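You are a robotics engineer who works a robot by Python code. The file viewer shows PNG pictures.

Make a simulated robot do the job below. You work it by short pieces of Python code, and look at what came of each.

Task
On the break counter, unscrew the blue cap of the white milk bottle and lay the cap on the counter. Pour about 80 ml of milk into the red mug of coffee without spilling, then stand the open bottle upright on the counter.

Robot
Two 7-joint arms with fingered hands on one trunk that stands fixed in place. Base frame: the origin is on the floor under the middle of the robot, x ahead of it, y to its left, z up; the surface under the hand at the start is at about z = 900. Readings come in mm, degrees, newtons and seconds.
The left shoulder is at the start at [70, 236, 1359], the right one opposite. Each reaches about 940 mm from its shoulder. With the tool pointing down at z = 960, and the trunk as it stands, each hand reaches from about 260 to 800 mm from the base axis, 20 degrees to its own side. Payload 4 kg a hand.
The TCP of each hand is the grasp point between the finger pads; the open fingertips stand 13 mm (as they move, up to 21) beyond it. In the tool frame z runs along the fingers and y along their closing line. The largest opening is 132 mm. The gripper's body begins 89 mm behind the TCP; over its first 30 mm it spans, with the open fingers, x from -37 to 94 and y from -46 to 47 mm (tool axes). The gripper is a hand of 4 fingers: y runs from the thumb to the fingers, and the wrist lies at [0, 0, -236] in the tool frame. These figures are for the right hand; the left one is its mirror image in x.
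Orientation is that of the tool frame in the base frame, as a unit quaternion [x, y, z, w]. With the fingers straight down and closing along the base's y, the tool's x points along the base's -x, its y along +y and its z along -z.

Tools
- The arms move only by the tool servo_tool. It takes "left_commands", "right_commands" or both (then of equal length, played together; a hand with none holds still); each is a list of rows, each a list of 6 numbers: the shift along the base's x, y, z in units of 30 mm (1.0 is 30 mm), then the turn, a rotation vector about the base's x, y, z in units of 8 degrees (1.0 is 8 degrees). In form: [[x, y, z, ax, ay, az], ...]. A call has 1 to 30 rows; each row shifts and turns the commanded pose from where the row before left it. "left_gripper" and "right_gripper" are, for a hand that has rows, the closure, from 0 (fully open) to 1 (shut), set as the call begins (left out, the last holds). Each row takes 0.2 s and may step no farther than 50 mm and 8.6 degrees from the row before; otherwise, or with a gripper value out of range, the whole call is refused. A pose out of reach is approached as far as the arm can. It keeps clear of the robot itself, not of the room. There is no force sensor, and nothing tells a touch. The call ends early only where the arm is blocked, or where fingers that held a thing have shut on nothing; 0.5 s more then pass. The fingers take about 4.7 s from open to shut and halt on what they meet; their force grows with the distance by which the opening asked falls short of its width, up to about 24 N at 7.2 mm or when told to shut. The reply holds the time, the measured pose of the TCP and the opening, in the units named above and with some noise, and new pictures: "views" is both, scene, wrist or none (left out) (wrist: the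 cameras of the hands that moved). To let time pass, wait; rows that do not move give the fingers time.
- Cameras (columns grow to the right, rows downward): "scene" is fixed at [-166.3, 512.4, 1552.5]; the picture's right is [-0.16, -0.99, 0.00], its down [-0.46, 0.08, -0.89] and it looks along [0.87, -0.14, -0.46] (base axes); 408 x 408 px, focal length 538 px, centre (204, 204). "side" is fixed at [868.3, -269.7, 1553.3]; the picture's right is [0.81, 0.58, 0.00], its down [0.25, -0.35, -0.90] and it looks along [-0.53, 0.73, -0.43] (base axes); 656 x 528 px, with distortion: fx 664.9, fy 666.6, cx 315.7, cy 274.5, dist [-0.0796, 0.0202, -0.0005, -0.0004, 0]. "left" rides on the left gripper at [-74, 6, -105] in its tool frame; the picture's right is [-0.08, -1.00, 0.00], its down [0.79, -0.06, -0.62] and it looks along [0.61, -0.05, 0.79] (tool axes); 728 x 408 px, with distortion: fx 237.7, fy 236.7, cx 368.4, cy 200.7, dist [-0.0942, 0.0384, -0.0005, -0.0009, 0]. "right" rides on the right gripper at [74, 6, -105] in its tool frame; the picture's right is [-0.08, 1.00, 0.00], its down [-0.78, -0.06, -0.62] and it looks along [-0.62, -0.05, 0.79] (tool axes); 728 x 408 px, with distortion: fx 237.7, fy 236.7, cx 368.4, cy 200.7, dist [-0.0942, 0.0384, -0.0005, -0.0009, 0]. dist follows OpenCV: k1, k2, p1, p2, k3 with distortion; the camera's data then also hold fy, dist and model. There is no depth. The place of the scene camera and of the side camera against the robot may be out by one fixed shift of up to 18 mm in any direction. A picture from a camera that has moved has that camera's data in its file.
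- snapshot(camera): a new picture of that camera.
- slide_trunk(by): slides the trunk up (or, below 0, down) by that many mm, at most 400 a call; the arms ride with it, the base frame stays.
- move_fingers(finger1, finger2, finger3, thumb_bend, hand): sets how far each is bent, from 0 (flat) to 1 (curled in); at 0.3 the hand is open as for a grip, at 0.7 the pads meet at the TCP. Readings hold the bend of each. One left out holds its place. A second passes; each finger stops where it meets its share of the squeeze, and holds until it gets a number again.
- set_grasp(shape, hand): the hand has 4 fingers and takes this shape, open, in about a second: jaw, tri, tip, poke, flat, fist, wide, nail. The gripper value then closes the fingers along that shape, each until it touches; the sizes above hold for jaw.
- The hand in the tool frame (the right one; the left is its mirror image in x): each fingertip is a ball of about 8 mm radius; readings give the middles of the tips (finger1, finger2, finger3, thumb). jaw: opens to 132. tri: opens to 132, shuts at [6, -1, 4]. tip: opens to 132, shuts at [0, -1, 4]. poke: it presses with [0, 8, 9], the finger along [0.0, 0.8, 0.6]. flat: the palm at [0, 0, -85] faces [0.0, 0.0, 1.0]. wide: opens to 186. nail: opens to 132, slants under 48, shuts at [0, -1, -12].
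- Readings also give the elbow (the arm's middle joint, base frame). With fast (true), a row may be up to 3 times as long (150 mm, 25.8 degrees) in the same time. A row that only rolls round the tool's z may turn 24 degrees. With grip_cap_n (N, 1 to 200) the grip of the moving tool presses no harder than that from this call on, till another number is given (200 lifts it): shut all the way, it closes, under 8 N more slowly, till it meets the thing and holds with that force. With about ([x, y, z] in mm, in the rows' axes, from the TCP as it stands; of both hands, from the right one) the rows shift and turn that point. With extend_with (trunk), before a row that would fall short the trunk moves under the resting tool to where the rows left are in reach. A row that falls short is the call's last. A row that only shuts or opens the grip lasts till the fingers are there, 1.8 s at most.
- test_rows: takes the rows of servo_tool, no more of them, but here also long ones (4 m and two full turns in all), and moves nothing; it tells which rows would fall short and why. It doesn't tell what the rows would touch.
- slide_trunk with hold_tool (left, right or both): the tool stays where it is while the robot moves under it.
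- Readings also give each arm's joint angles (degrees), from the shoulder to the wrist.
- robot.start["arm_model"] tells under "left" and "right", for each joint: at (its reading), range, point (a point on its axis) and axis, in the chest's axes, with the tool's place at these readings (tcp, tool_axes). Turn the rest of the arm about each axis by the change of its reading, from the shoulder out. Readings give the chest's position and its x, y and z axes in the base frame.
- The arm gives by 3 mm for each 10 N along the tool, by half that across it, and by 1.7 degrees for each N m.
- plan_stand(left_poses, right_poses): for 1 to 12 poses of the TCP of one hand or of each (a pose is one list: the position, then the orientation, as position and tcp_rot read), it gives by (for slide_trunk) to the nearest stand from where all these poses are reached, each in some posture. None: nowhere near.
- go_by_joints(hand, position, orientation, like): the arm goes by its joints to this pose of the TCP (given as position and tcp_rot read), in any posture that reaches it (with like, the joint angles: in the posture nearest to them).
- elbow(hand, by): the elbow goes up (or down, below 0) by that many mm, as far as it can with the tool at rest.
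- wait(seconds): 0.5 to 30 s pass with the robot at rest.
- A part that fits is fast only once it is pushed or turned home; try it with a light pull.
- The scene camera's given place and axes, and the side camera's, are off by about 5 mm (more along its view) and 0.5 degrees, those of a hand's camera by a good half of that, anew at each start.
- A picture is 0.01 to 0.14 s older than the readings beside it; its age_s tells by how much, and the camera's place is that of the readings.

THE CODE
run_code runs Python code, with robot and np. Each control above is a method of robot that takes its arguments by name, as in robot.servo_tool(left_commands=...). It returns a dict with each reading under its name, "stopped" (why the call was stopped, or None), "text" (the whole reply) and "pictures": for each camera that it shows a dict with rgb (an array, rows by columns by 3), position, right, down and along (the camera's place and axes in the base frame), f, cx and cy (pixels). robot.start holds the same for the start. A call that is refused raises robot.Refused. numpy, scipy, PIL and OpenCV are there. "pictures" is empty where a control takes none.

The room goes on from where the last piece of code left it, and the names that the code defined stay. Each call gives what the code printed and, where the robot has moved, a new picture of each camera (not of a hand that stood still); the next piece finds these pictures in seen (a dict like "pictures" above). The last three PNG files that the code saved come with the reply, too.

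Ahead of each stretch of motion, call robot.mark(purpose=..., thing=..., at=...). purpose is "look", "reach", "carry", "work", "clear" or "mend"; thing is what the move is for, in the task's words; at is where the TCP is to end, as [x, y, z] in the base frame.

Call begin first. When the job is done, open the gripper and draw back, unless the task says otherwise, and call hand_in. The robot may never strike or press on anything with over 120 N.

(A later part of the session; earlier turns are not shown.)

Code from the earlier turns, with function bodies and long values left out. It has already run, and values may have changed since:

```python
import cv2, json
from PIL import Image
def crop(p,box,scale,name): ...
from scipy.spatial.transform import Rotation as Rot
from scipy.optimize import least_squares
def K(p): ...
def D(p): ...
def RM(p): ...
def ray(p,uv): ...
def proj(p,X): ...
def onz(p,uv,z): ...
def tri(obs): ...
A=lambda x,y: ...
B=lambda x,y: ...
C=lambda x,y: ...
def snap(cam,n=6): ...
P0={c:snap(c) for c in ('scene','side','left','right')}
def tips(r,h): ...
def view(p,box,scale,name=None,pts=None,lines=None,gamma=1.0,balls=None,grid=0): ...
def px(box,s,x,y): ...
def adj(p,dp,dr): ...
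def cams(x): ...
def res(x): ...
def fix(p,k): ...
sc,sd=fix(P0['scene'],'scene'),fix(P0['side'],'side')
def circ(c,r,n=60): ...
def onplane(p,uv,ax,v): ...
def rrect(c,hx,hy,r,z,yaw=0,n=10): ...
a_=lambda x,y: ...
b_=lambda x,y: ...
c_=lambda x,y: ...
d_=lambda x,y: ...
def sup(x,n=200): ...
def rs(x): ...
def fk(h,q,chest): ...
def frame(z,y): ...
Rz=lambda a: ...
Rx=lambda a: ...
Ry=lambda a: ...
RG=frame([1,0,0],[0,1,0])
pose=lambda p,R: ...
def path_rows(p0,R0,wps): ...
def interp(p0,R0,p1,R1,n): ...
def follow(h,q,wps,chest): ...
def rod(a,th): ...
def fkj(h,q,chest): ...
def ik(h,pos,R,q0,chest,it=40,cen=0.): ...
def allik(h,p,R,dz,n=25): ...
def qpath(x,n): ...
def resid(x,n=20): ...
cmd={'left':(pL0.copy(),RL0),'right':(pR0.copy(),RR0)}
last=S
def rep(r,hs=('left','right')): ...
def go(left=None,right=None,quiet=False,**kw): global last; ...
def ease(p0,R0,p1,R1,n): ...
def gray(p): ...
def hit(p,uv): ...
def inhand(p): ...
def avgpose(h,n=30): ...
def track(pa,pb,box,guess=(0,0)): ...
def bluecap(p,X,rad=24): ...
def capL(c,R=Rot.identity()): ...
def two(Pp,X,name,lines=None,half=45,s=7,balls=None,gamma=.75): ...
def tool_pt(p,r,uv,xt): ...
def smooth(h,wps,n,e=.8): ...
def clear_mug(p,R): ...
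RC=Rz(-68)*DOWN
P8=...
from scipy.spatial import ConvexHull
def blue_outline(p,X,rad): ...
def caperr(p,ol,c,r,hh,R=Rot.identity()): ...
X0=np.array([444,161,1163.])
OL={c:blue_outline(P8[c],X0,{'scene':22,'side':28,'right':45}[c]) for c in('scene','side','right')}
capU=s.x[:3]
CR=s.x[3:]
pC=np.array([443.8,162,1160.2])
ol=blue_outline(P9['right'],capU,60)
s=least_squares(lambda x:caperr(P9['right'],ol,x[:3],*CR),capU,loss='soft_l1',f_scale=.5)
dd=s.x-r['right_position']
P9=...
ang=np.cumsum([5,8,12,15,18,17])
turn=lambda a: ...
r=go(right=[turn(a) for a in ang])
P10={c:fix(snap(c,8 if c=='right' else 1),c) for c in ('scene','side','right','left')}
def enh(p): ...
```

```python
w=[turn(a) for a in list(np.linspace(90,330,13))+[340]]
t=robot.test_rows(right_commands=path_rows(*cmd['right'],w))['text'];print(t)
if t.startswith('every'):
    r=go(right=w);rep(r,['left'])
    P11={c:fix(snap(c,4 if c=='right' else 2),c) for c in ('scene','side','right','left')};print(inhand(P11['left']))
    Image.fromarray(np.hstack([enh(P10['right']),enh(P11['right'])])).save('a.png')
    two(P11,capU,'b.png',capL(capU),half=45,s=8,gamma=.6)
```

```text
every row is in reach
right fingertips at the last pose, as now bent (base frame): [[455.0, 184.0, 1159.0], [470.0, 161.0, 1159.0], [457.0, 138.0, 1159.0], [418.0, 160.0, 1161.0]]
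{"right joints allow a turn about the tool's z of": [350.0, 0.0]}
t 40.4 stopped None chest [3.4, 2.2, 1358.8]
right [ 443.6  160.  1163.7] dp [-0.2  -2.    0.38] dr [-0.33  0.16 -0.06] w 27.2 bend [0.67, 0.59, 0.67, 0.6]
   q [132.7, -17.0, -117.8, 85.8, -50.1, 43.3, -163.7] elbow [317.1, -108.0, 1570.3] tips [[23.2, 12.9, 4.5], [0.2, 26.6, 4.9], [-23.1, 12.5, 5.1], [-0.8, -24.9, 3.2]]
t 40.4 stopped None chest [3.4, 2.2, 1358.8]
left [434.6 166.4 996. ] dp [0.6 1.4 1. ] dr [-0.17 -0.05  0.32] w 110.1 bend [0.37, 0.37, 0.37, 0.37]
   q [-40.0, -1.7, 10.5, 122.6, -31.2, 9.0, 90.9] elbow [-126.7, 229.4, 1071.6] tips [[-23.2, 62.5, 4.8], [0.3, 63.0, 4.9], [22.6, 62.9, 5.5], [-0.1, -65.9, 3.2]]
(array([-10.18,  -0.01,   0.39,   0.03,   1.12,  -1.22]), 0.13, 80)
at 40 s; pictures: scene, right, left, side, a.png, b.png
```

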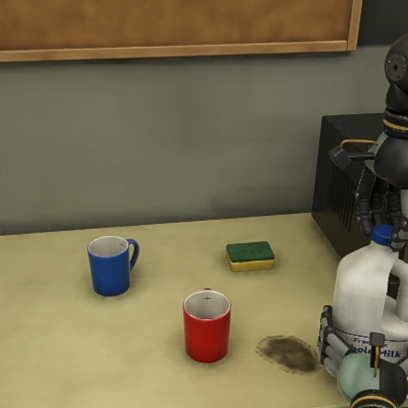

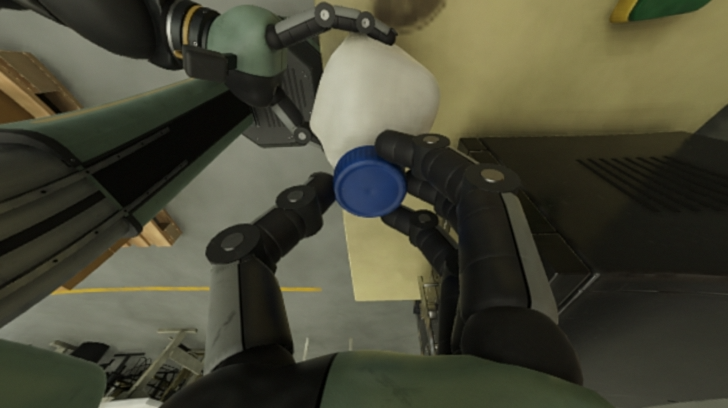

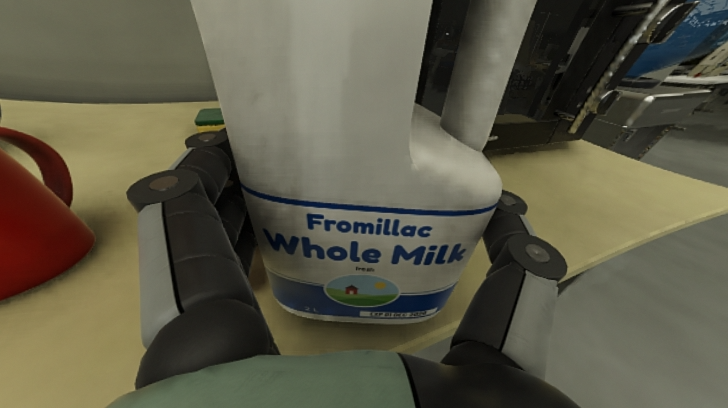

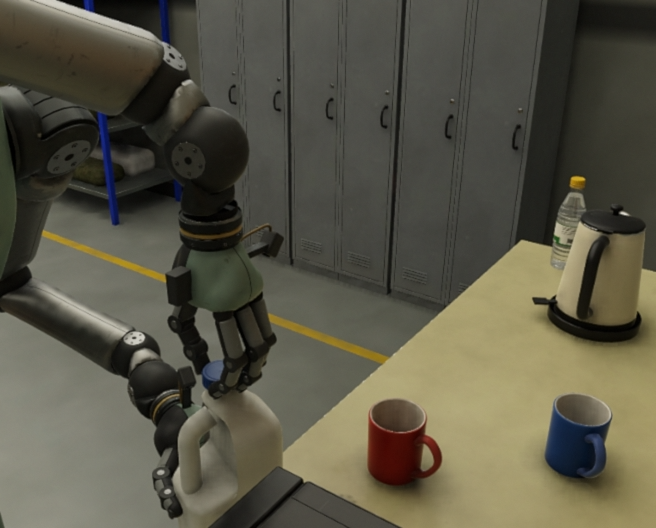

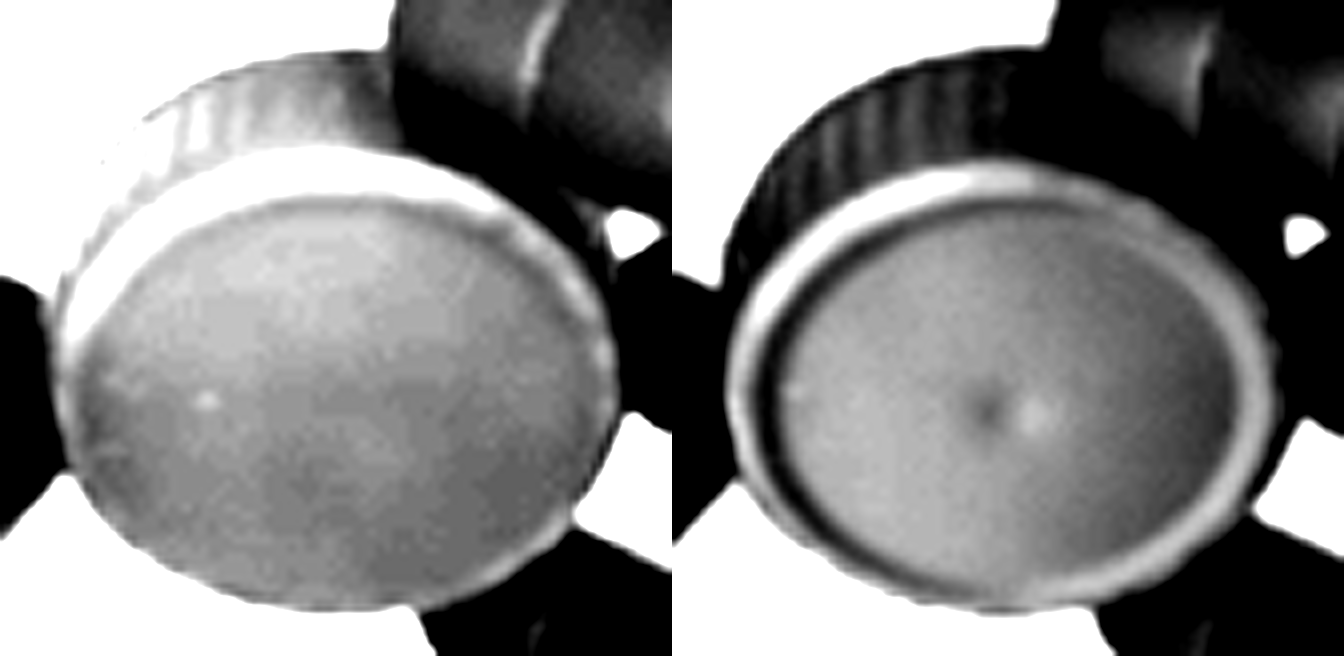

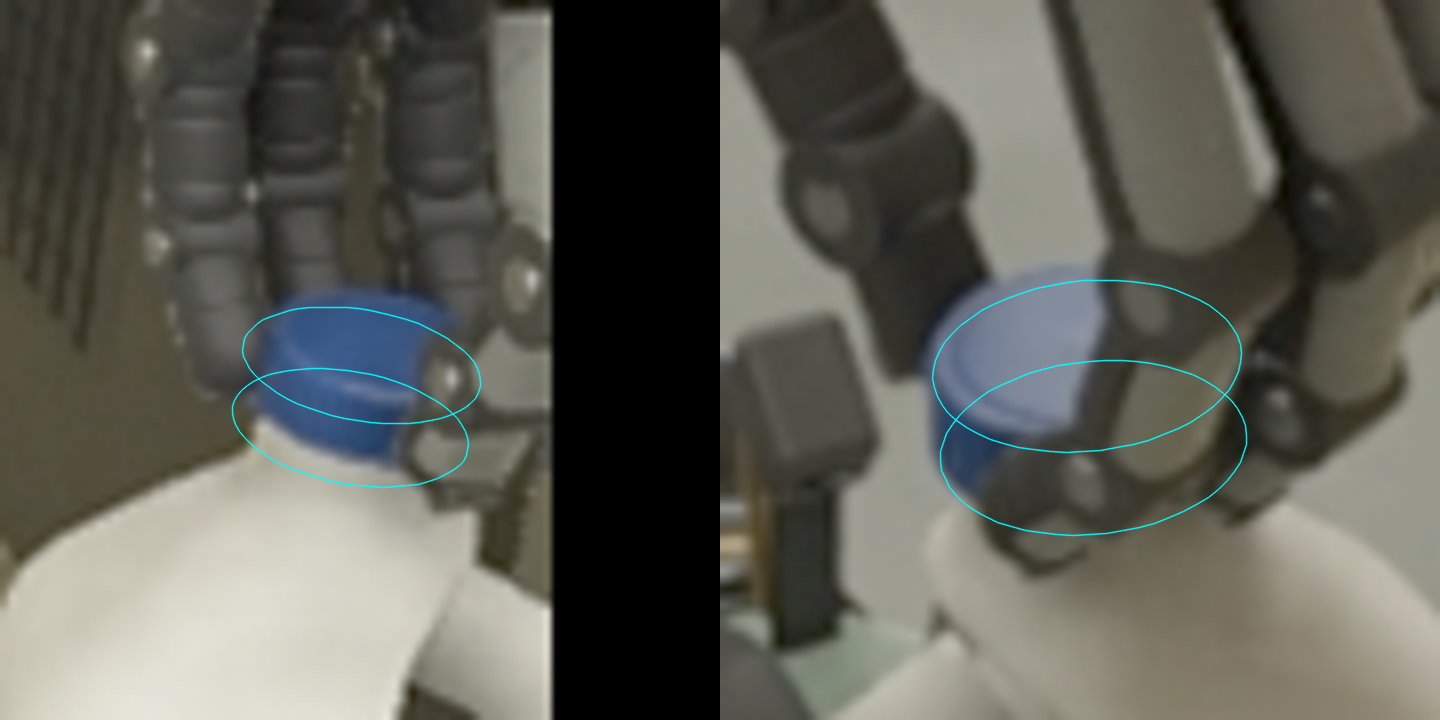

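```python
r=go(right=ease(*cmd['right'],cmd['right'][0]+[0,0,4],cmd['right'][1],2));rep(r,['left'])
P12={c:fix(snap(c,2),c) for c in ('scene','side','right','left')};print(inhand(P12['left']))
print('bottle in side',track(P11['side'],P12['side'],(172,405,290,470)),'cap in hand',track(P11['right'],P12['right'],(340,195,400,222)),'hand in side',track(P11['side'],P12['side'],(165,290,280,350),(0,-2)))
two(P12,capU,'b.png',capL(capU),half=45,s=8,gamma=.6)
```

```text
{"right joints allow a turn about the tool's z of": [350.0, 0.0]}
t 41.0 stopped None chest [3.3, 2.0, 1358.8]
right [ 441.7  160.4 1168. ] dp [-2.1  -1.6   0.68] dr [-0.16  0.16 -0.22] w 27.2 bend [0.67, 0.59, 0.67, 0.6]
   q [133.2, -16.9, -117.6, 85.7, -50.2, 43.8, -163.6] elbow [317.4, -107.8, 1573.3] tips [[23.2, 12.9, 4.5], [0.2, 26.6, 4.9], [-22.7, 13.5, 5.4], [-0.8, -24.9, 3.2]]
t 41.0 stopped None chest [3.3, 2.0, 1358.8]
left [434.6 165.1 995.1] dp [0.6 0.1 0.1] dr [-0.08  0.02  0.06] w 110.1 bend [0.37, 0.37, 0.37, 0.37]
   q [-39.9, -1.8, 10.5, 122.6, -31.2, 9.0, 90.9] elbow [-126.7, 229.4, 1071.6] tips [[-23.2, 62.5, 4.8], [0.3, 63.0, 4.9], [22.6, 62.9, 5.5], [-0.1, -65.9, 3.2]]
(array([-10.18,  -0.  ,   0.38,   0.02,   1.04,  -1.2 ]), 0.13, 80)
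bottle in side (array([-0.25, -0.17]), 0.992) cap in hand (array([0.1 , 0.04]), 0.999) hand in side (array([-0.48, -4.16]), 0.989)
at 41 s; pictures: scene, right, left, side, b.png
```

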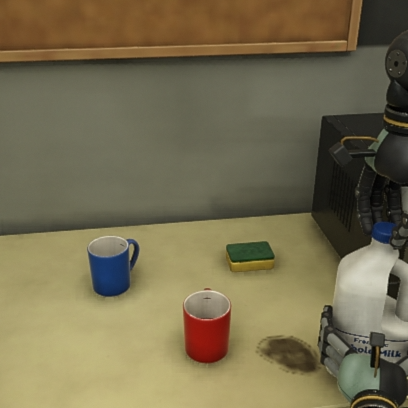

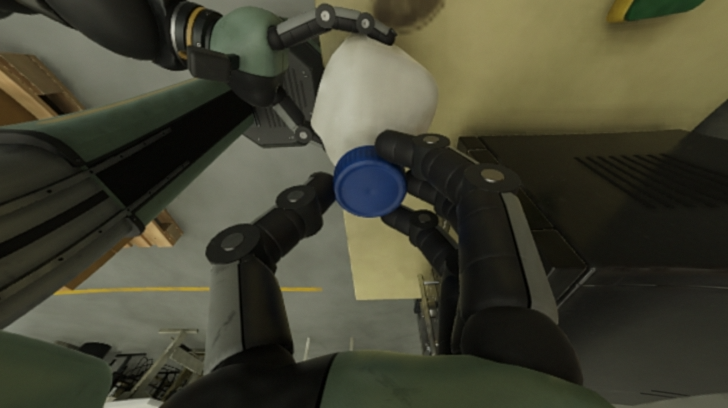

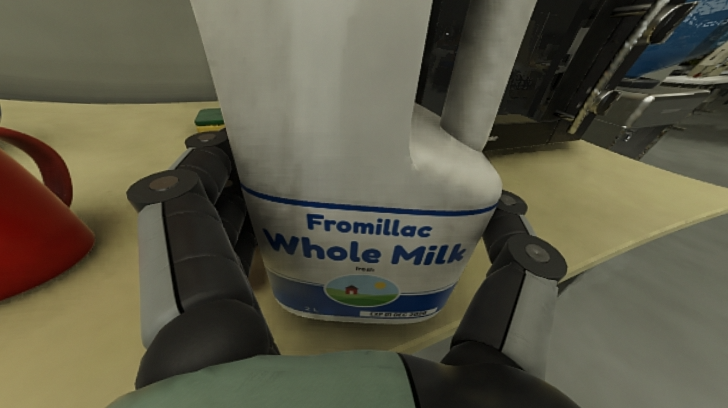

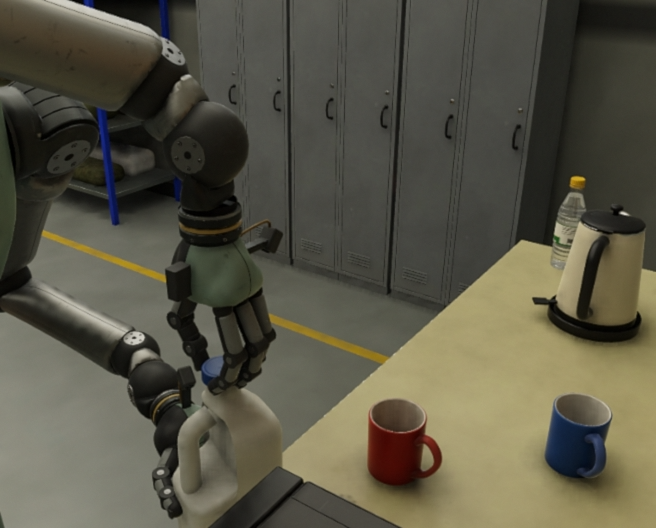

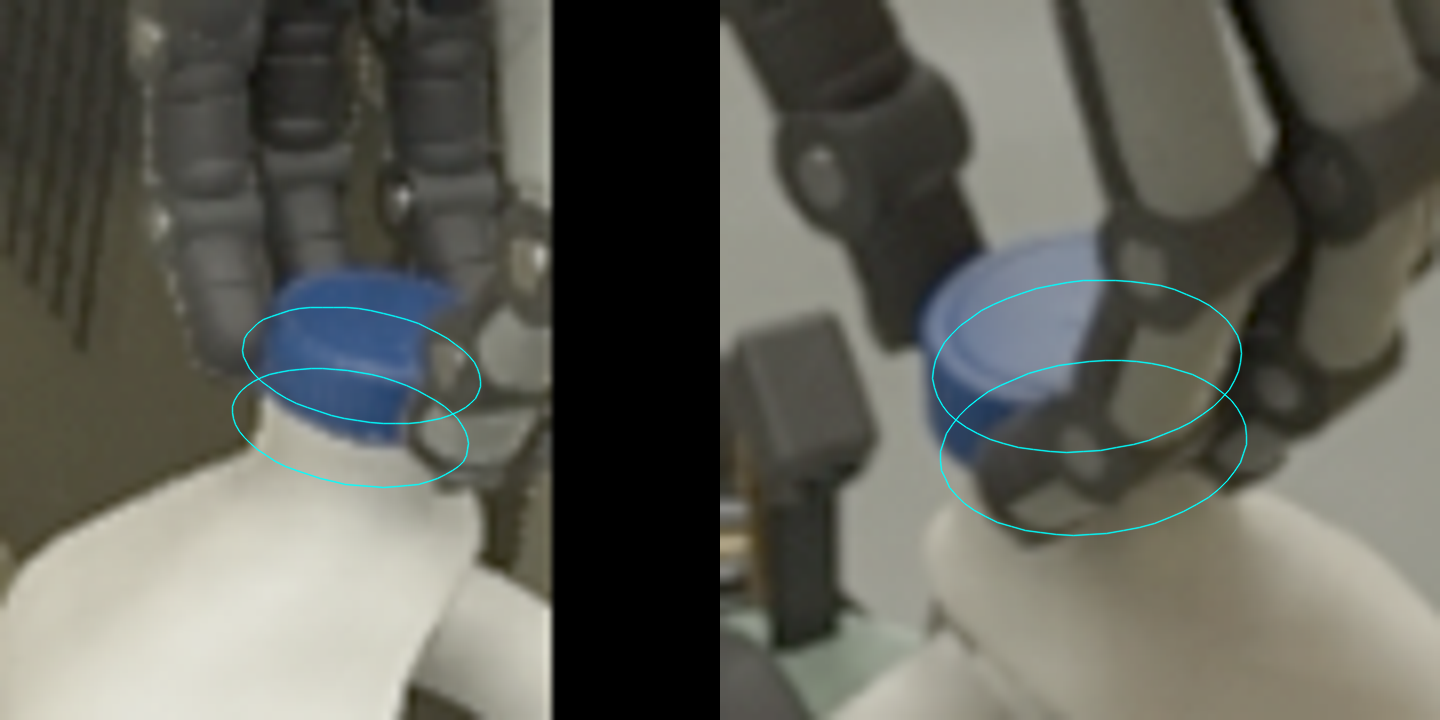

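```python
RC2=cmd['right'][1]
LAY=np.array([470,20,912.5])
robot.mark(purpose='carry',thing='blue cap',at=[float(v) for v in LAY])
r=go(right=smooth('right',[([443.8,162,1182],RC2),([445,146,1194],RC2),([446,107,1196],RC2)],8))
P13={c:fix(snap(c,4),c) for c in ('scene','side','right','left')};print(inhand(P13['left']));R13=r
two(P13,capU,'b.png',[circ(capU-[0,0,2],18)],half=45,s=8,gamma=.8)
view(P13['right'],(300,0,450,130),8,'a.png',lines=[circ(capU-[0,0,2],18)]);
```

```text
{"right joints allow a turn about the tool's z of": [350.0, -20.0]}
t 42.9 stopped None chest [3.9, 1.1, 1358.3]
right [ 445.3  105.6 1196.4] dp [-0.7 -1.4  0.4] dr [-0.    0.16 -0.22] w 27.2 bend [0.67, 0.59, 0.67, 0.6]
   q [135.6, -7.4, -115.7, 94.0, -53.7, 42.8, -166.7] elbow [317.7, -165.2, 1591.4] tips [[23.2, 12.9, 4.5], [0.2, 26.6, 4.9], [-23.1, 12.9, 4.9], [-0.8, -24.9, 3.2]]
(array([-10.18,   0.  ,   0.38,   0.02,   1.02,  -1.21]), 0.13, 80)
at 43 s; pictures: scene, right, left, side, b.png, a.png
```

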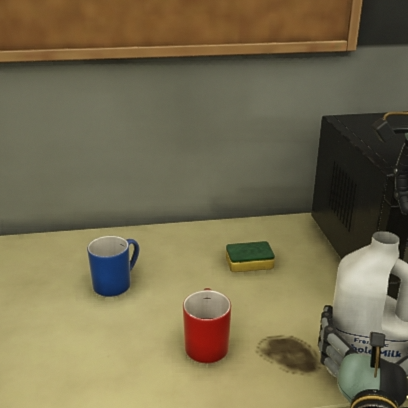

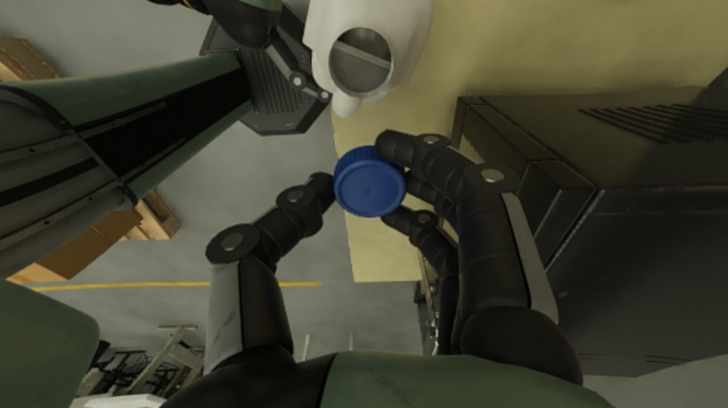

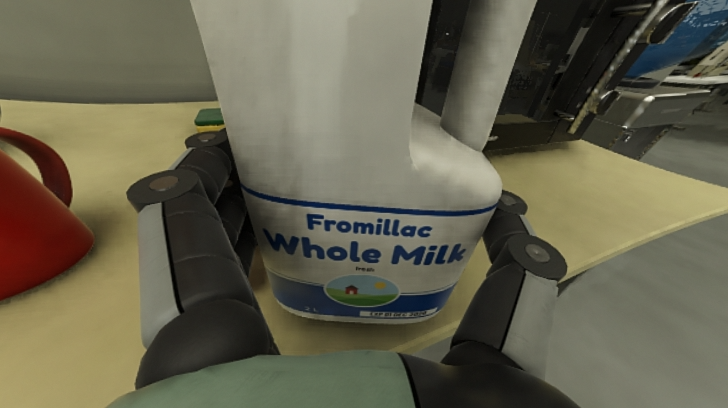

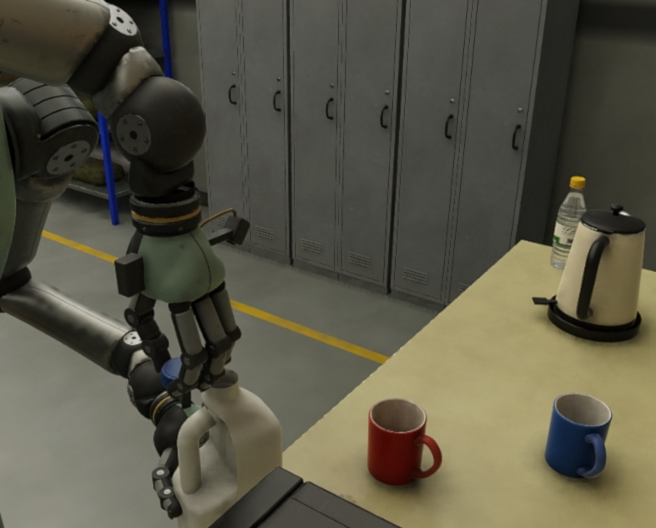

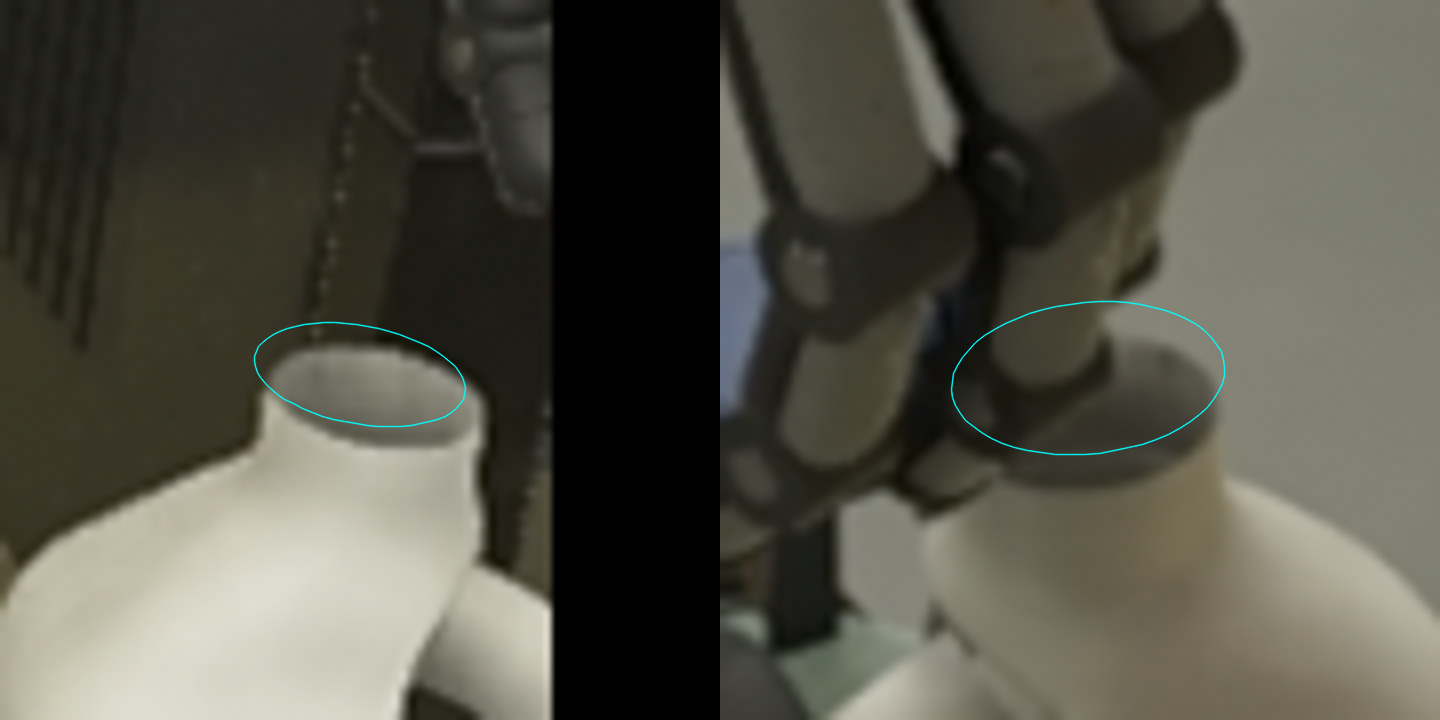

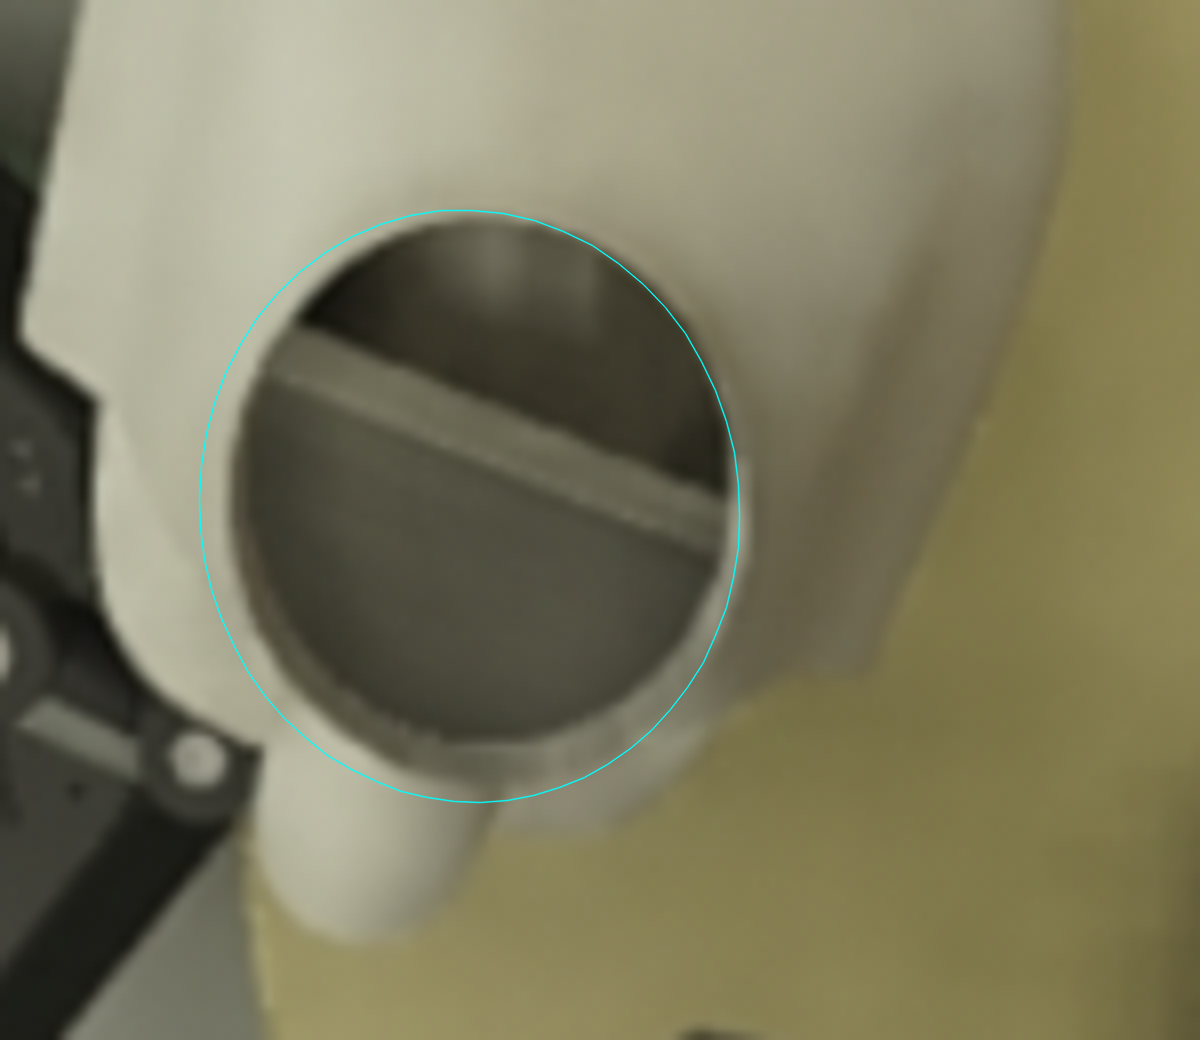

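```python
p=P13['right'];e_=lambda x,y:px((300,0),8,x,y)
rim=np.array([e_(*q) for q in [(480,218),(330,285),(232,480),(260,640),(380,762),(490,785),(600,752),(690,660),(736,500),(700,360),(600,252)]])
def rimerr(p,ol,c,r,R=Rot.identity()):
    E=ConvexHull(proj(p,R.apply(circ([0,0,0],r))+c)).equations;return (ol@E[:,:2].T+E[:,2]).max(1)
u,v=proj(sd,capU)[0].round().astype(int);s_=lambda x,y:px((u-45,v-45),8,x-720,y)
rs_=np.array([s_(*q) for q in [(1130,334),(1190,355),(1221,405),(1180,460),(1080,489),(1010,478)]])
s=least_squares(lambda x:np.r_[rimerr(p,rim,x[:3],x[3]),rimerr(sd,rs_,x[:3],x[3]+.3)],[*capU,17]);print(s.x,s.fun);mouth=s.x[:3]
RB=Rz(-22-1.2)*Ry(1.1)
for nm,q in [('band top',(490,462)),('band bottom',(490,402)),('neck bottom',(490,743))]:
    o,d=ray(p,e_(*q));o=RB.inv().apply(o-mouth);d=RB.inv().apply(d)
    print(nm,o,[(dz,round(float((o+d*(-dz-o[2])/d[2])[1]),1)) for dz in (0,15,30,45,60,90,120,150)])
pp=snap('right',12);g=pp['rgb'][20:105,320:400].astype(float);g=np.clip((g-15)/100*255,0,255).astype(np.uint8)
Image.fromarray(g).resize((800,850),Image.BICUBIC).save('a.png')
ol=blue_outline(pp,np.array(R13['right_position']),60)
s=least_squares(lambda x:caperr(pp,ol,x[:3],*CR),np.array(R13['right_position']),loss='cauchy',f_scale=.4);print('cap top in hand',s.x-R13['right_position'])
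print('mouth in left cmd frame',cmd['left'][1].inv().apply(mouth-cmd['left'][0]))
```

```text
[ 443.91  161.66 1154.95   17.55] [ 0.7  -0.89 -0.49  0.23  0.55  0.27 -0.17 -0.66 -0.1   0.21  0.63  0.23 -0.29 -0.73 -0.29  0.2   0.12]
band top [ -4.87  20.26 146.48] [(0, 3.7), (15, 2.0), (30, 0.4), (45, -1.3), (60, -3.0), (90, -6.4), (120, -9.8), (150, -13.2)]
band bottom [ -4.87  20.26 146.48] [(0, 7.2), (15, 5.8), (30, 4.5), (45, 3.1), (60, 1.8), (90, -0.9), (120, -3.6), (150, -6.3)]
neck bottom [ -4.87  20.26 146.48] [(0, -13.7), (15, -17.2), (30, -20.7), (45, -24.1), (60, -27.6), (90, -34.6), (120, -41.5), (150, -48.5)]
cap top in hand [1.   0.9  1.27]
mouth in left cmd frame [-159.95    0.62   10.44]
at 43 s; pictures: a.png
```

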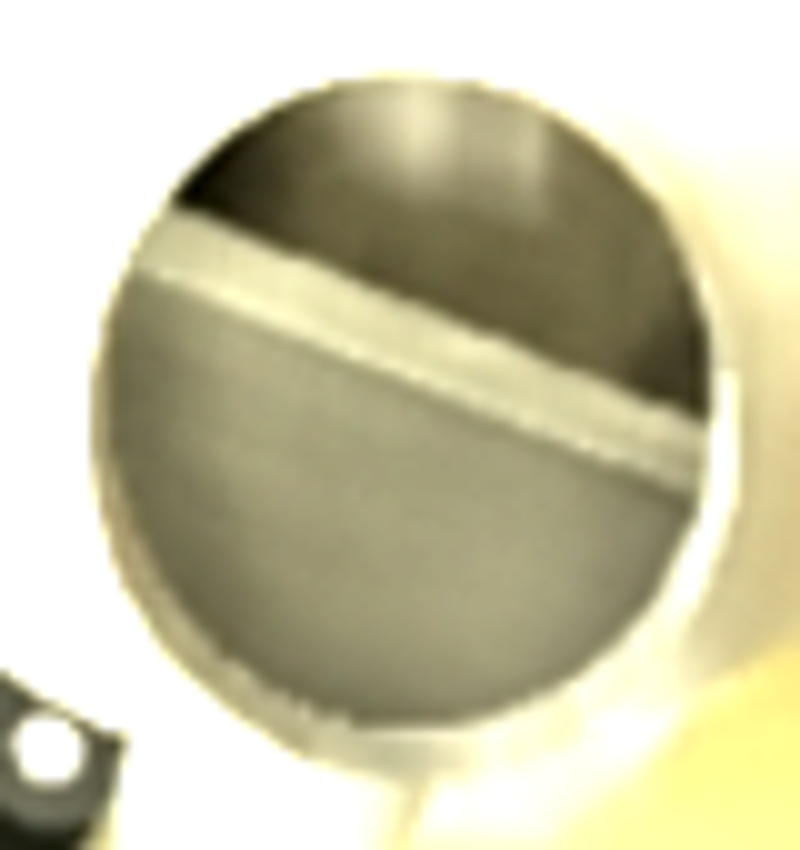

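```python
MOUTH_T=np.array([-160,0.4,10.3]);RLIP=17.7
MUG=np.array([532,402.5,997.])
def pourpose(th,lip,yaw=0):
    R=Rz(yaw)*Rx(th)*RG
    return np.array(lip)-R.apply(MOUTH_T+[0,-RLIP*np.sign(th),0]),R
for yaw in (20,0,-20,-40):
    w=[pourpose(-th,MUG+Rz(yaw).apply([0,-dy,0])+[0,0,dz],yaw) for th,dy,dz in [(20,110,175),(40,50,135),(60,15,80),(70,15,55),(80,15,30),(85,15,25),(90,15,25),(95,15,25),(100,15,25),(105,15,25),(110,15,25)]]
    print(yaw,robot.test_rows(left_commands=path_rows(*cmd['left'],w))['text'].split('\n')[0])
# interior model: volume below the lip against tilt
g=np.mgrid[-44:44:2.,-58:59:2.,1:240:2.].reshape(3,-1).T+[1,0,0]
zz=g[:,2];k=np.clip((zz-180)/(228-180),0,1);hx=43*(1-k)+17.5*k;hy=57.5*(1-k)+17.5*k;ee=5*(1-k)+2*k
ins=abs(g[:,0]/hx)**ee+abs(g[:,1]/hy)**ee<1
cut=(g[:,1]<-3)&(zz>128+(g[:,1]+3)*.45)&(zz<205)
for nm,pts in(('true',g[ins&~cut]),('nocut',g[ins])):
  for sg in(1,-1):
    print(nm,'handle down' if sg>0 else 'handle up',len(pts)*.008,[(th,int((Rx(sg*th).apply(pts-[0,-sg*17.5,240])[:,2]<0).sum()*.008)) for th in range(40,111,5)])
LAY=np.array([470,-45,912.5])
WR=smooth('right',[([455,10,1185],RC2),([467,-42,1090],RC2),(LAY+[0,0,12],RC2)],18)
print(robot.test_rows(right_commands=path_rows(*cmd['right'],WR+[(LAY,RC2)]))['text'])
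print('microwave front',onz(P0['right'],(392,146),900),onz(P0['right'],(215,158),900))
```

```text
20 left hand would fall short: row 10, 11 (row 10: the arm would meet the robot's body; short by 14.0 mm and 5.0 degrees; another posture of the arm reaches the last pose; with extend_with the robot looks for a place from which the rows are in reach)
0 left hand would fall short: row 7, 8, 9, 10, 11 (row 7: the arm would meet the robot's body; short by 8.0 mm and 3.0 degrees; another posture of the arm reaches the last pose; with extend_with the robot looks for a place from which the rows are in reach)
-20 left hand would fall short: row 5, 6, 7, 8, 9, 10, 11 (row 5: the arm would meet the robot's body; short by 2.0 mm and 4.0 degrees; another posture of the arm reaches the last pose; with extend_with the robot looks for a place from which the rows are in reach)
-40 left hand would fall short: row 5, 6, 7, 8, 9, 10, 11 (row 5: joint 5, 7 at its end (1 is at the shoulder); short by 5.0 mm and 7.0 degrees; another posture of the arm reaches the last pose; with extend_with the robot looks for a place from which the rows are in reach)
true handle down 1539.712 [(40, 1505), (45, 1475), (50, 1441), (55, 1394), (60, 1330), (65, 1243), (70, 1113), (75, 913), (80, 706), (85, 530), (90, 371), (95, 205), (100, 56), (105, 4), (110, 1)]
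true handle up 1539.712 [(40, 1515), (45, 1509), (50, 1504), (55, 1500), (60, 1497), (65, 1481), (70, 1409), (75, 1247), (80, 1045), (85, 834), (90, 634), (95, 417), (100, 214), (105, 103), (110, 49)]
nocut handle down 1892.512 [(40, 1858), (45, 1828), (50, 1794), (55, 1747), (60, 1683), (65, 1596), (70, 1465), (75, 1263), (80, 1045), (85, 834), (90, 634), (95, 417), (100, 214), (105, 103), (110, 49)]
nocut handle up 1892.512 [(40, 1858), (45, 1828), (50, 1794), (55, 1747), (60, 1683), (65, 1596), (70, 1465), (75, 1263), (80, 1045), (85, 834), (90, 634), (95, 417), (100, 214), (105, 103), (110, 49)]
every row is in reach
right fingertips at the last pose, as now bent (base frame): [[481.0, -23.0, 908.0], [496.0, -46.0, 908.0], [483.0, -69.0, 908.0], [444.0, -47.0, 910.0]]
microwave front [595.98  77.38 900.  ] [ 589.28 -389.91  900.  ]
at 43 s; pictures: scene, side
```

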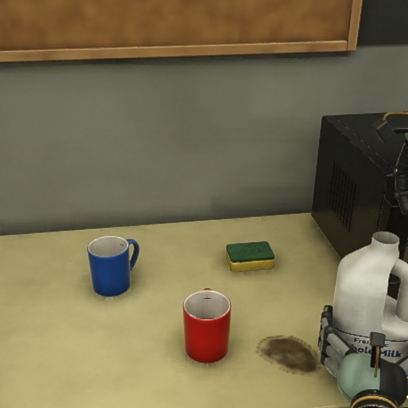

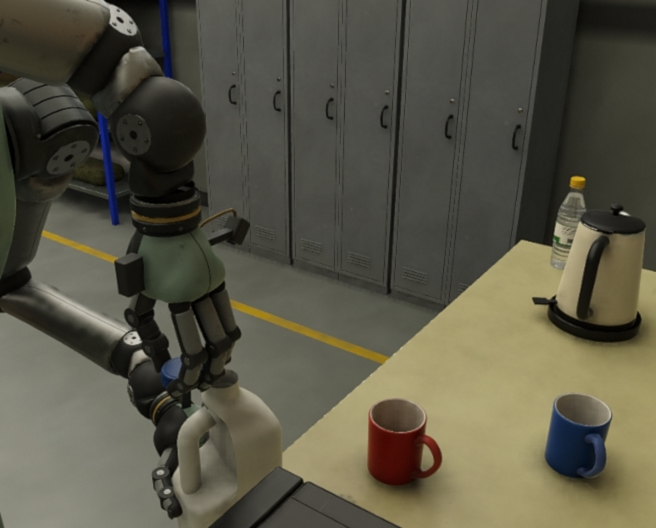

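```python
robot.mark(purpose='carry',thing='blue cap',at=[float(v) for v in LAY])
WR=smooth('right',[([455,10,1185],RC2),([467,-42,1090],RC2),(LAY+[0,0,40],RC2),(LAY+[0,0,2.5],RC2)],22,e=.95)
for p_,_ in WR[2:12]:print(p_.round(),end=' ')
r=go(right=WR)
P14={c:fix(snap(c,3),c) for c in ('right','left')}
cp=np.array(r['right_position'])+[1,.9,1.3]
uv=proj(P14['left'],cp)[0].astype(int);print(uv)
view(P14['left'],(uv[0]-60,uv[1]-50,min(728,uv[0]+60),uv[1]+50),8,'a.png',lines=capL(cp),gamma=.7)
view(P14['right'],(270,100,470,260),6,'b.png',gamma=.7)
for yaw in (22,28,34,40):
    w=[pourpose(-th,MUG+Rz(yaw).apply([0,-dy,0])+[0,0,dz],yaw) for th,dy,dz in [(20,110,175),(40,50,135),(60,15,80),(70,15,55),(80,15,30),(85,15,25),(90,15,25),(95,15,25),(100,15,25),(105,15,25),(110,15,25),(115,15,25)]]
    print(yaw,robot.test_rows(left_commands=path_rows(*cmd['left'],w))['text'].split('\n')[0])
```

```text
[ 448.   82. 1195.] [ 449.   66. 1194.] [ 451.   48. 1193.] [ 452.   30. 1190.] [ 454.   13. 1186.] [ 457.   -2. 1178.] [ 460.  -17. 1159.] [ 463.  -31. 1134.] [ 466.  -40. 1106.] [ 467.  -42. 1081.] {"right joints allow a turn about the tool's z of": [360.0, 0.0]}
t 47.8 stopped None chest [4.1, 1.2, 1359.7]
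right [467.4 -47.5 915. ] dp [-2.6 -2.5  0. ] dr [-0.16  0.16 -0.22] w 26.8 bend [0.67, 0.59, 0.67, 0.6]
   q [111.4, -2.4, -146.3, 102.9, -31.0, 10.4, -172.2] elbow [401.8, -205.8, 1459.4] tips [[23.2, 12.9, 4.5], [0.2, 26.6, 4.9], [-23.1, 12.9, 4.9], [-0.8, -24.9, 3.2]]
[518 200]
22 left hand would fall short: row 10, 11, 12 (row 10: the arm would meet the robot's body; short by 13.0 mm and 4.0 degrees; another posture of the arm reaches the last pose; with extend_with the robot looks for a place from which the rows are in reach)
28 left hand would fall short: row 10, 11, 12 (row 10: the arm would meet the robot's body; short by 9.0 mm and 3.0 degrees; another posture of the arm reaches the last pose; with extend_with the robot looks for a place from which the rows are in reach)
34 left hand would fall short: row 10, 11, 12 (row 10: the arm would meet the robot's body; short by 12.0 mm and 4.0 degrees; another posture of the arm reaches the last pose; with extend_with the robot looks for a place from which the rows are in reach)
40 left hand would fall short: row 9, 10, 11, 12 (row 9: the arm would meet the robot's body; short by 8.0 mm and 3.0 degrees; another posture of the arm reaches the last pose; with extend_with the robot looks for a place from which the rows are in reach)
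at 48 s; pictures: scene, right, side, a.png, b.png
```

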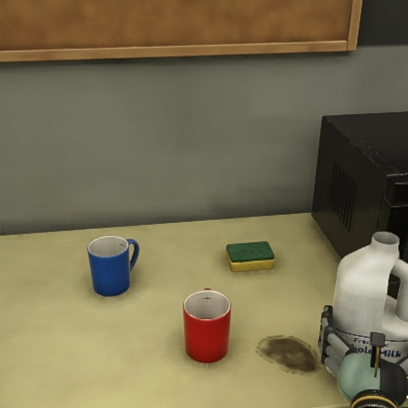

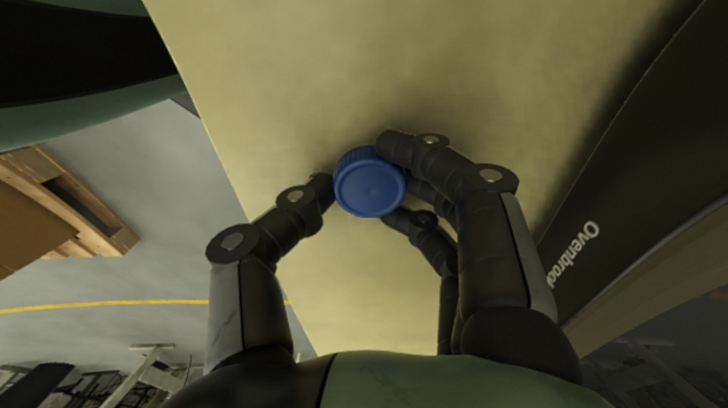

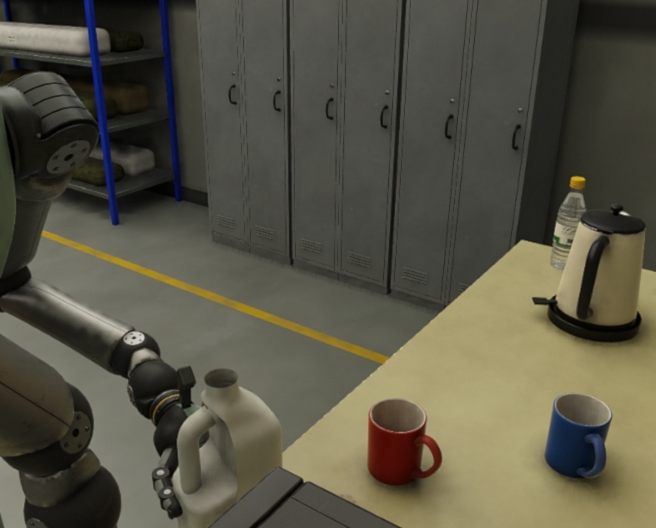

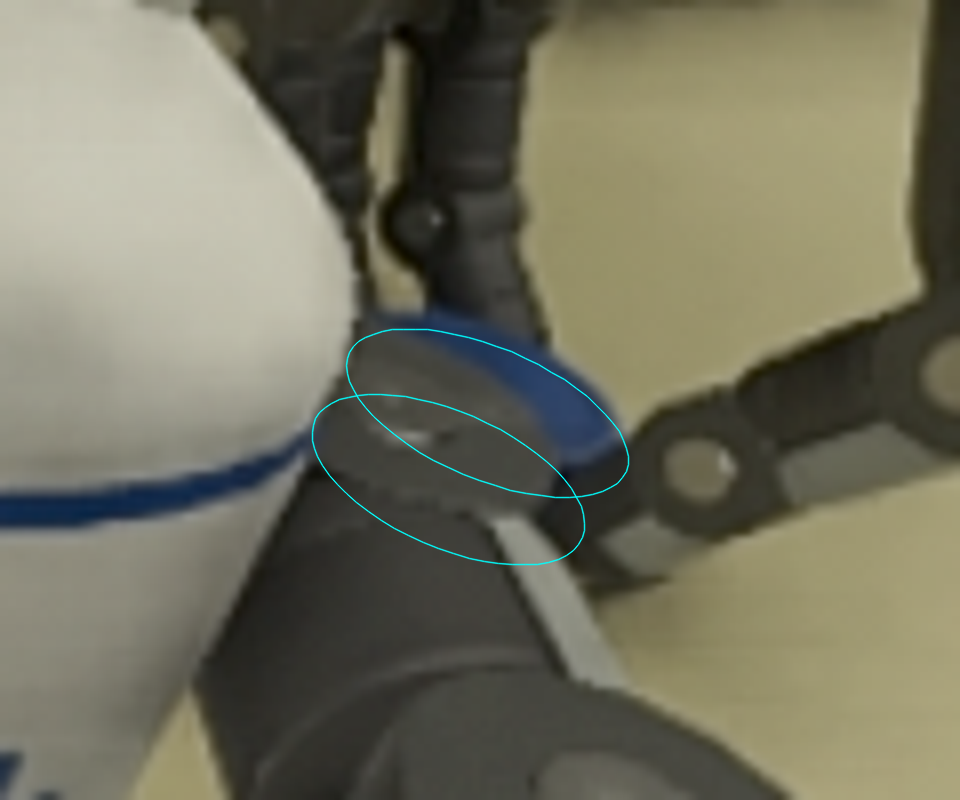

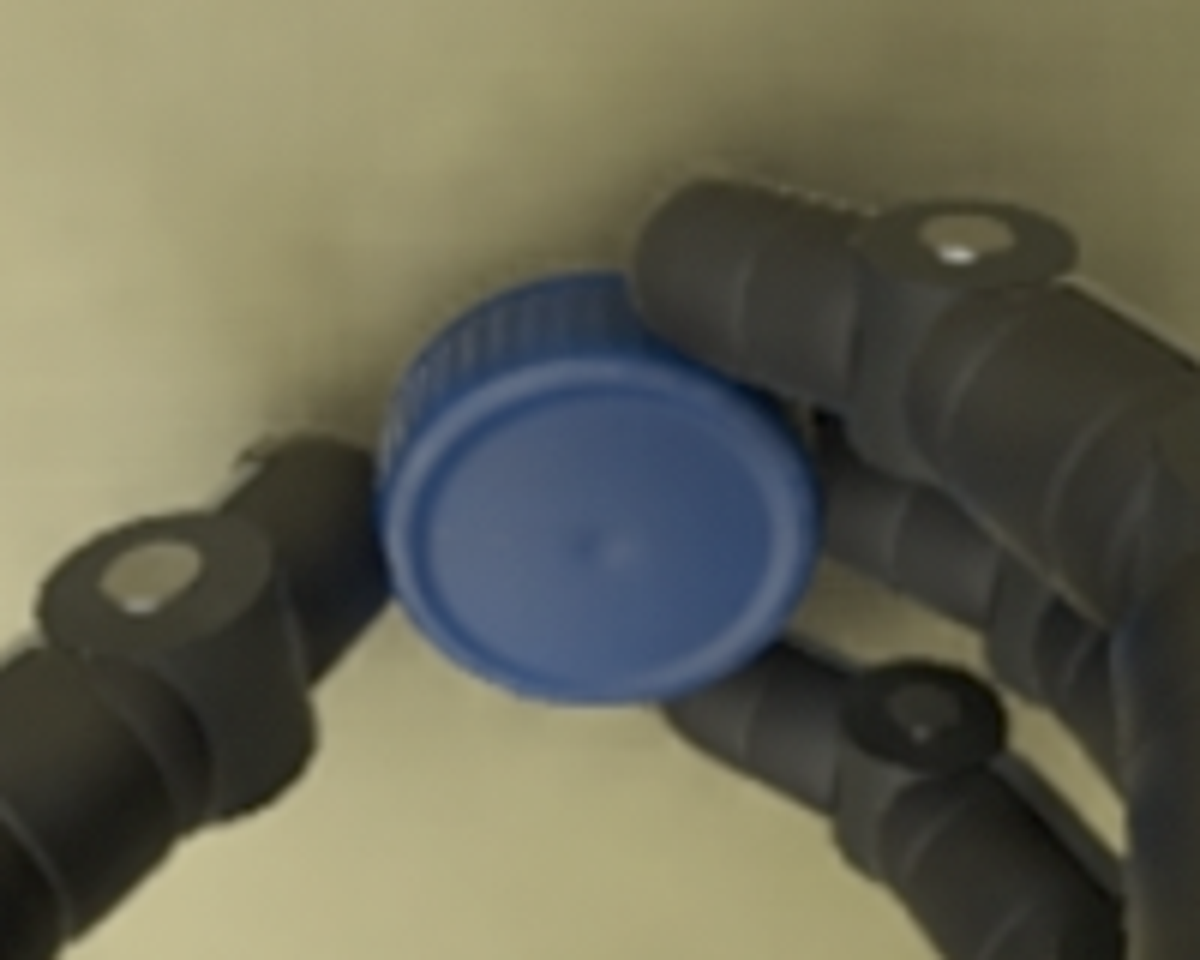

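```python
r=go(right=[(LAY+[0,0,.8],RC2)])
robot.mark(purpose='clear',thing='blue cap',at=[455,-55,1050])
r=go(right=[cmd['right']]*4,right_gripper=0.5)
if r['right_width']>55:
    r=go(right=smooth('right',[(LAY+[0,0,35],RC2),([455,-55,1050],Rz(-10)*RC2)],8))
```

```text
{"right joints allow a turn about the tool's z of": [360.0, 0.0]}
t 48.2 stopped None chest [4.0, 1.2, 1359.7]
right [468.  -47.7 914.3] dp [-2.  -2.7  1. ] dr [-0.17  0.32 -0.22] w 26.8 bend [0.67, 0.59, 0.67, 0.6]
   q [111.2, -2.4, -146.3, 102.7, -31.0, 10.4, -172.3] elbow [403.6, -200.6, 1460.2] tips [[23.2, 12.9, 4.5], [0.2, 26.6, 4.9], [-23.1, 12.9, 4.9], [-0.8, -24.9, 3.2]]
{"right joints allow a turn about the tool's z of": [360.0, 0.0]}
t 51.5 stopped None chest [3.9, 1.3, 1359.7]
right [468.3 -47.6 914.3] dp [-1.7 -2.6  1. ] dr [-0.08  0.08 -0.22] w 66.0 bend [0.5, 0.5, 0.5, 0.5]
   q [111.2, -2.4, -146.3, 102.7, -31.0, 10.2, -172.2] elbow [403.9, -202.7, 1458.1] tips [[23.0, 40.3, 5.0], [0.6, 40.9, 4.5], [-23.1, 40.8, 5.3], [-0.3, -43.4, 1.9]]
{"right joints allow a turn about the tool's z of": [340.0, -10.0]}
t 53.4 stopped None chest [2.3, 0.1, 1359.3]
right [ 453.5  -56.2 1050. ] dp [-1.5 -1.2  0. ] dr [-0.17 -0.15  0.3 ] w 66.0 bend [0.5, 0.5, 0.5, 0.5]
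   q [129.5, 5.4, -138.4, 115.2, -36.6, 19.9, -160.3] elbow [353.1, -246.6, 1563.8] tips [[23.0, 40.3, 5.0], [0.6, 40.9, 4.5], [-23.1, 40.8, 5.3], [-0.3, -43.4, 1.9]]
at 53 s; pictures: scene, right, left, side
```

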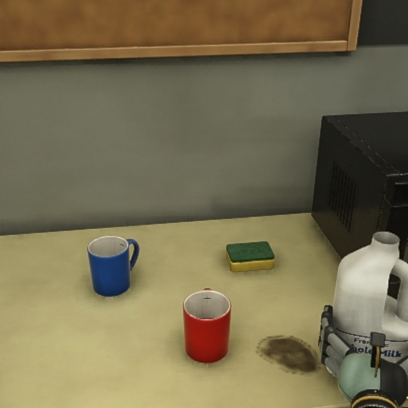

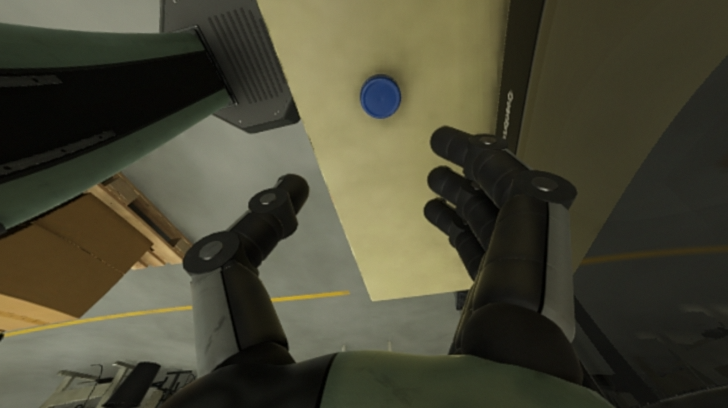

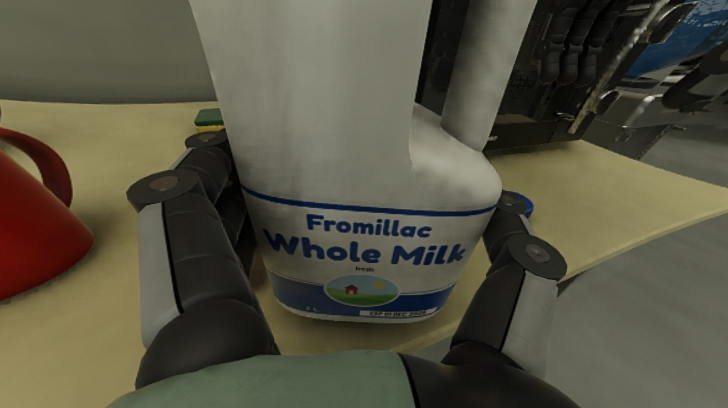

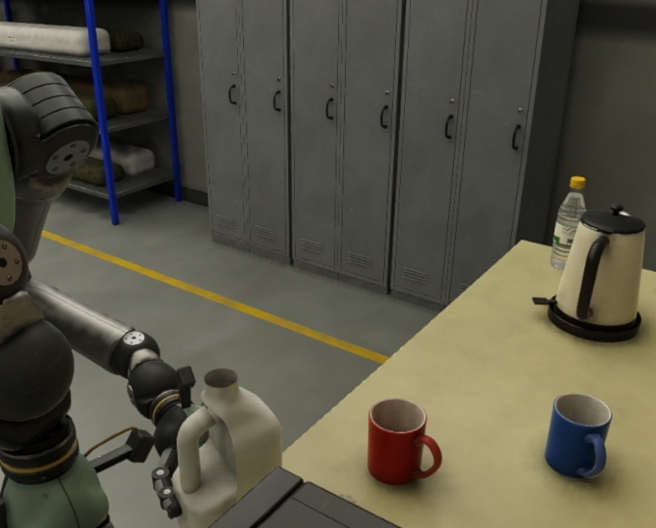

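```python
M0={c:fix(snap(c,10),c) for c in ('scene','side')}
view(M0['scene'],(177,284,237,330),20,'a.png')
view(M0['side'],(362,392,432,442),18,'b.png',gamma=.7)
i1=view(P0['right'],(525,103,583,150),12,gamma=.7);i2=view(P0['left'],(397,0,455,47),12,gamma=.7)
Image.fromarray(np.hstack([i1,i2])).save('c.png')
print(M0['scene']['rgb'][288:324,204:210].mean(1).round().T)
```

```text
[[135. 125. 196. 214. 175. 164. 162. 161. 162. 146.  98. 154. 153. 148. 150. 150. 148. 144. 142. 139. 139. 137. 133. 130. 126. 123. 118. 115. 113. 107. 105.
  206. 187. 148. 142. 141.]
 [101.  86. 167. 198. 164. 155. 152. 151. 152. 134.  86. 144. 144. 139. 140. 140. 138. 133. 132. 129. 129. 127. 123. 119. 116. 113. 107. 104. 100.  88.  69.
  140.  92.  36.  26.  24.]
 [ 66.  59. 142. 173. 141. 132. 130. 129. 130. 114.  66. 124. 122. 118. 119. 119. 117. 112. 110. 108. 107. 106. 102.  98.  95.  92.  88.  85.  83.  72.  53.
  124.  78.  25.  16.  15.]]
at 53 s; pictures: a.png, b.png, c.png
```

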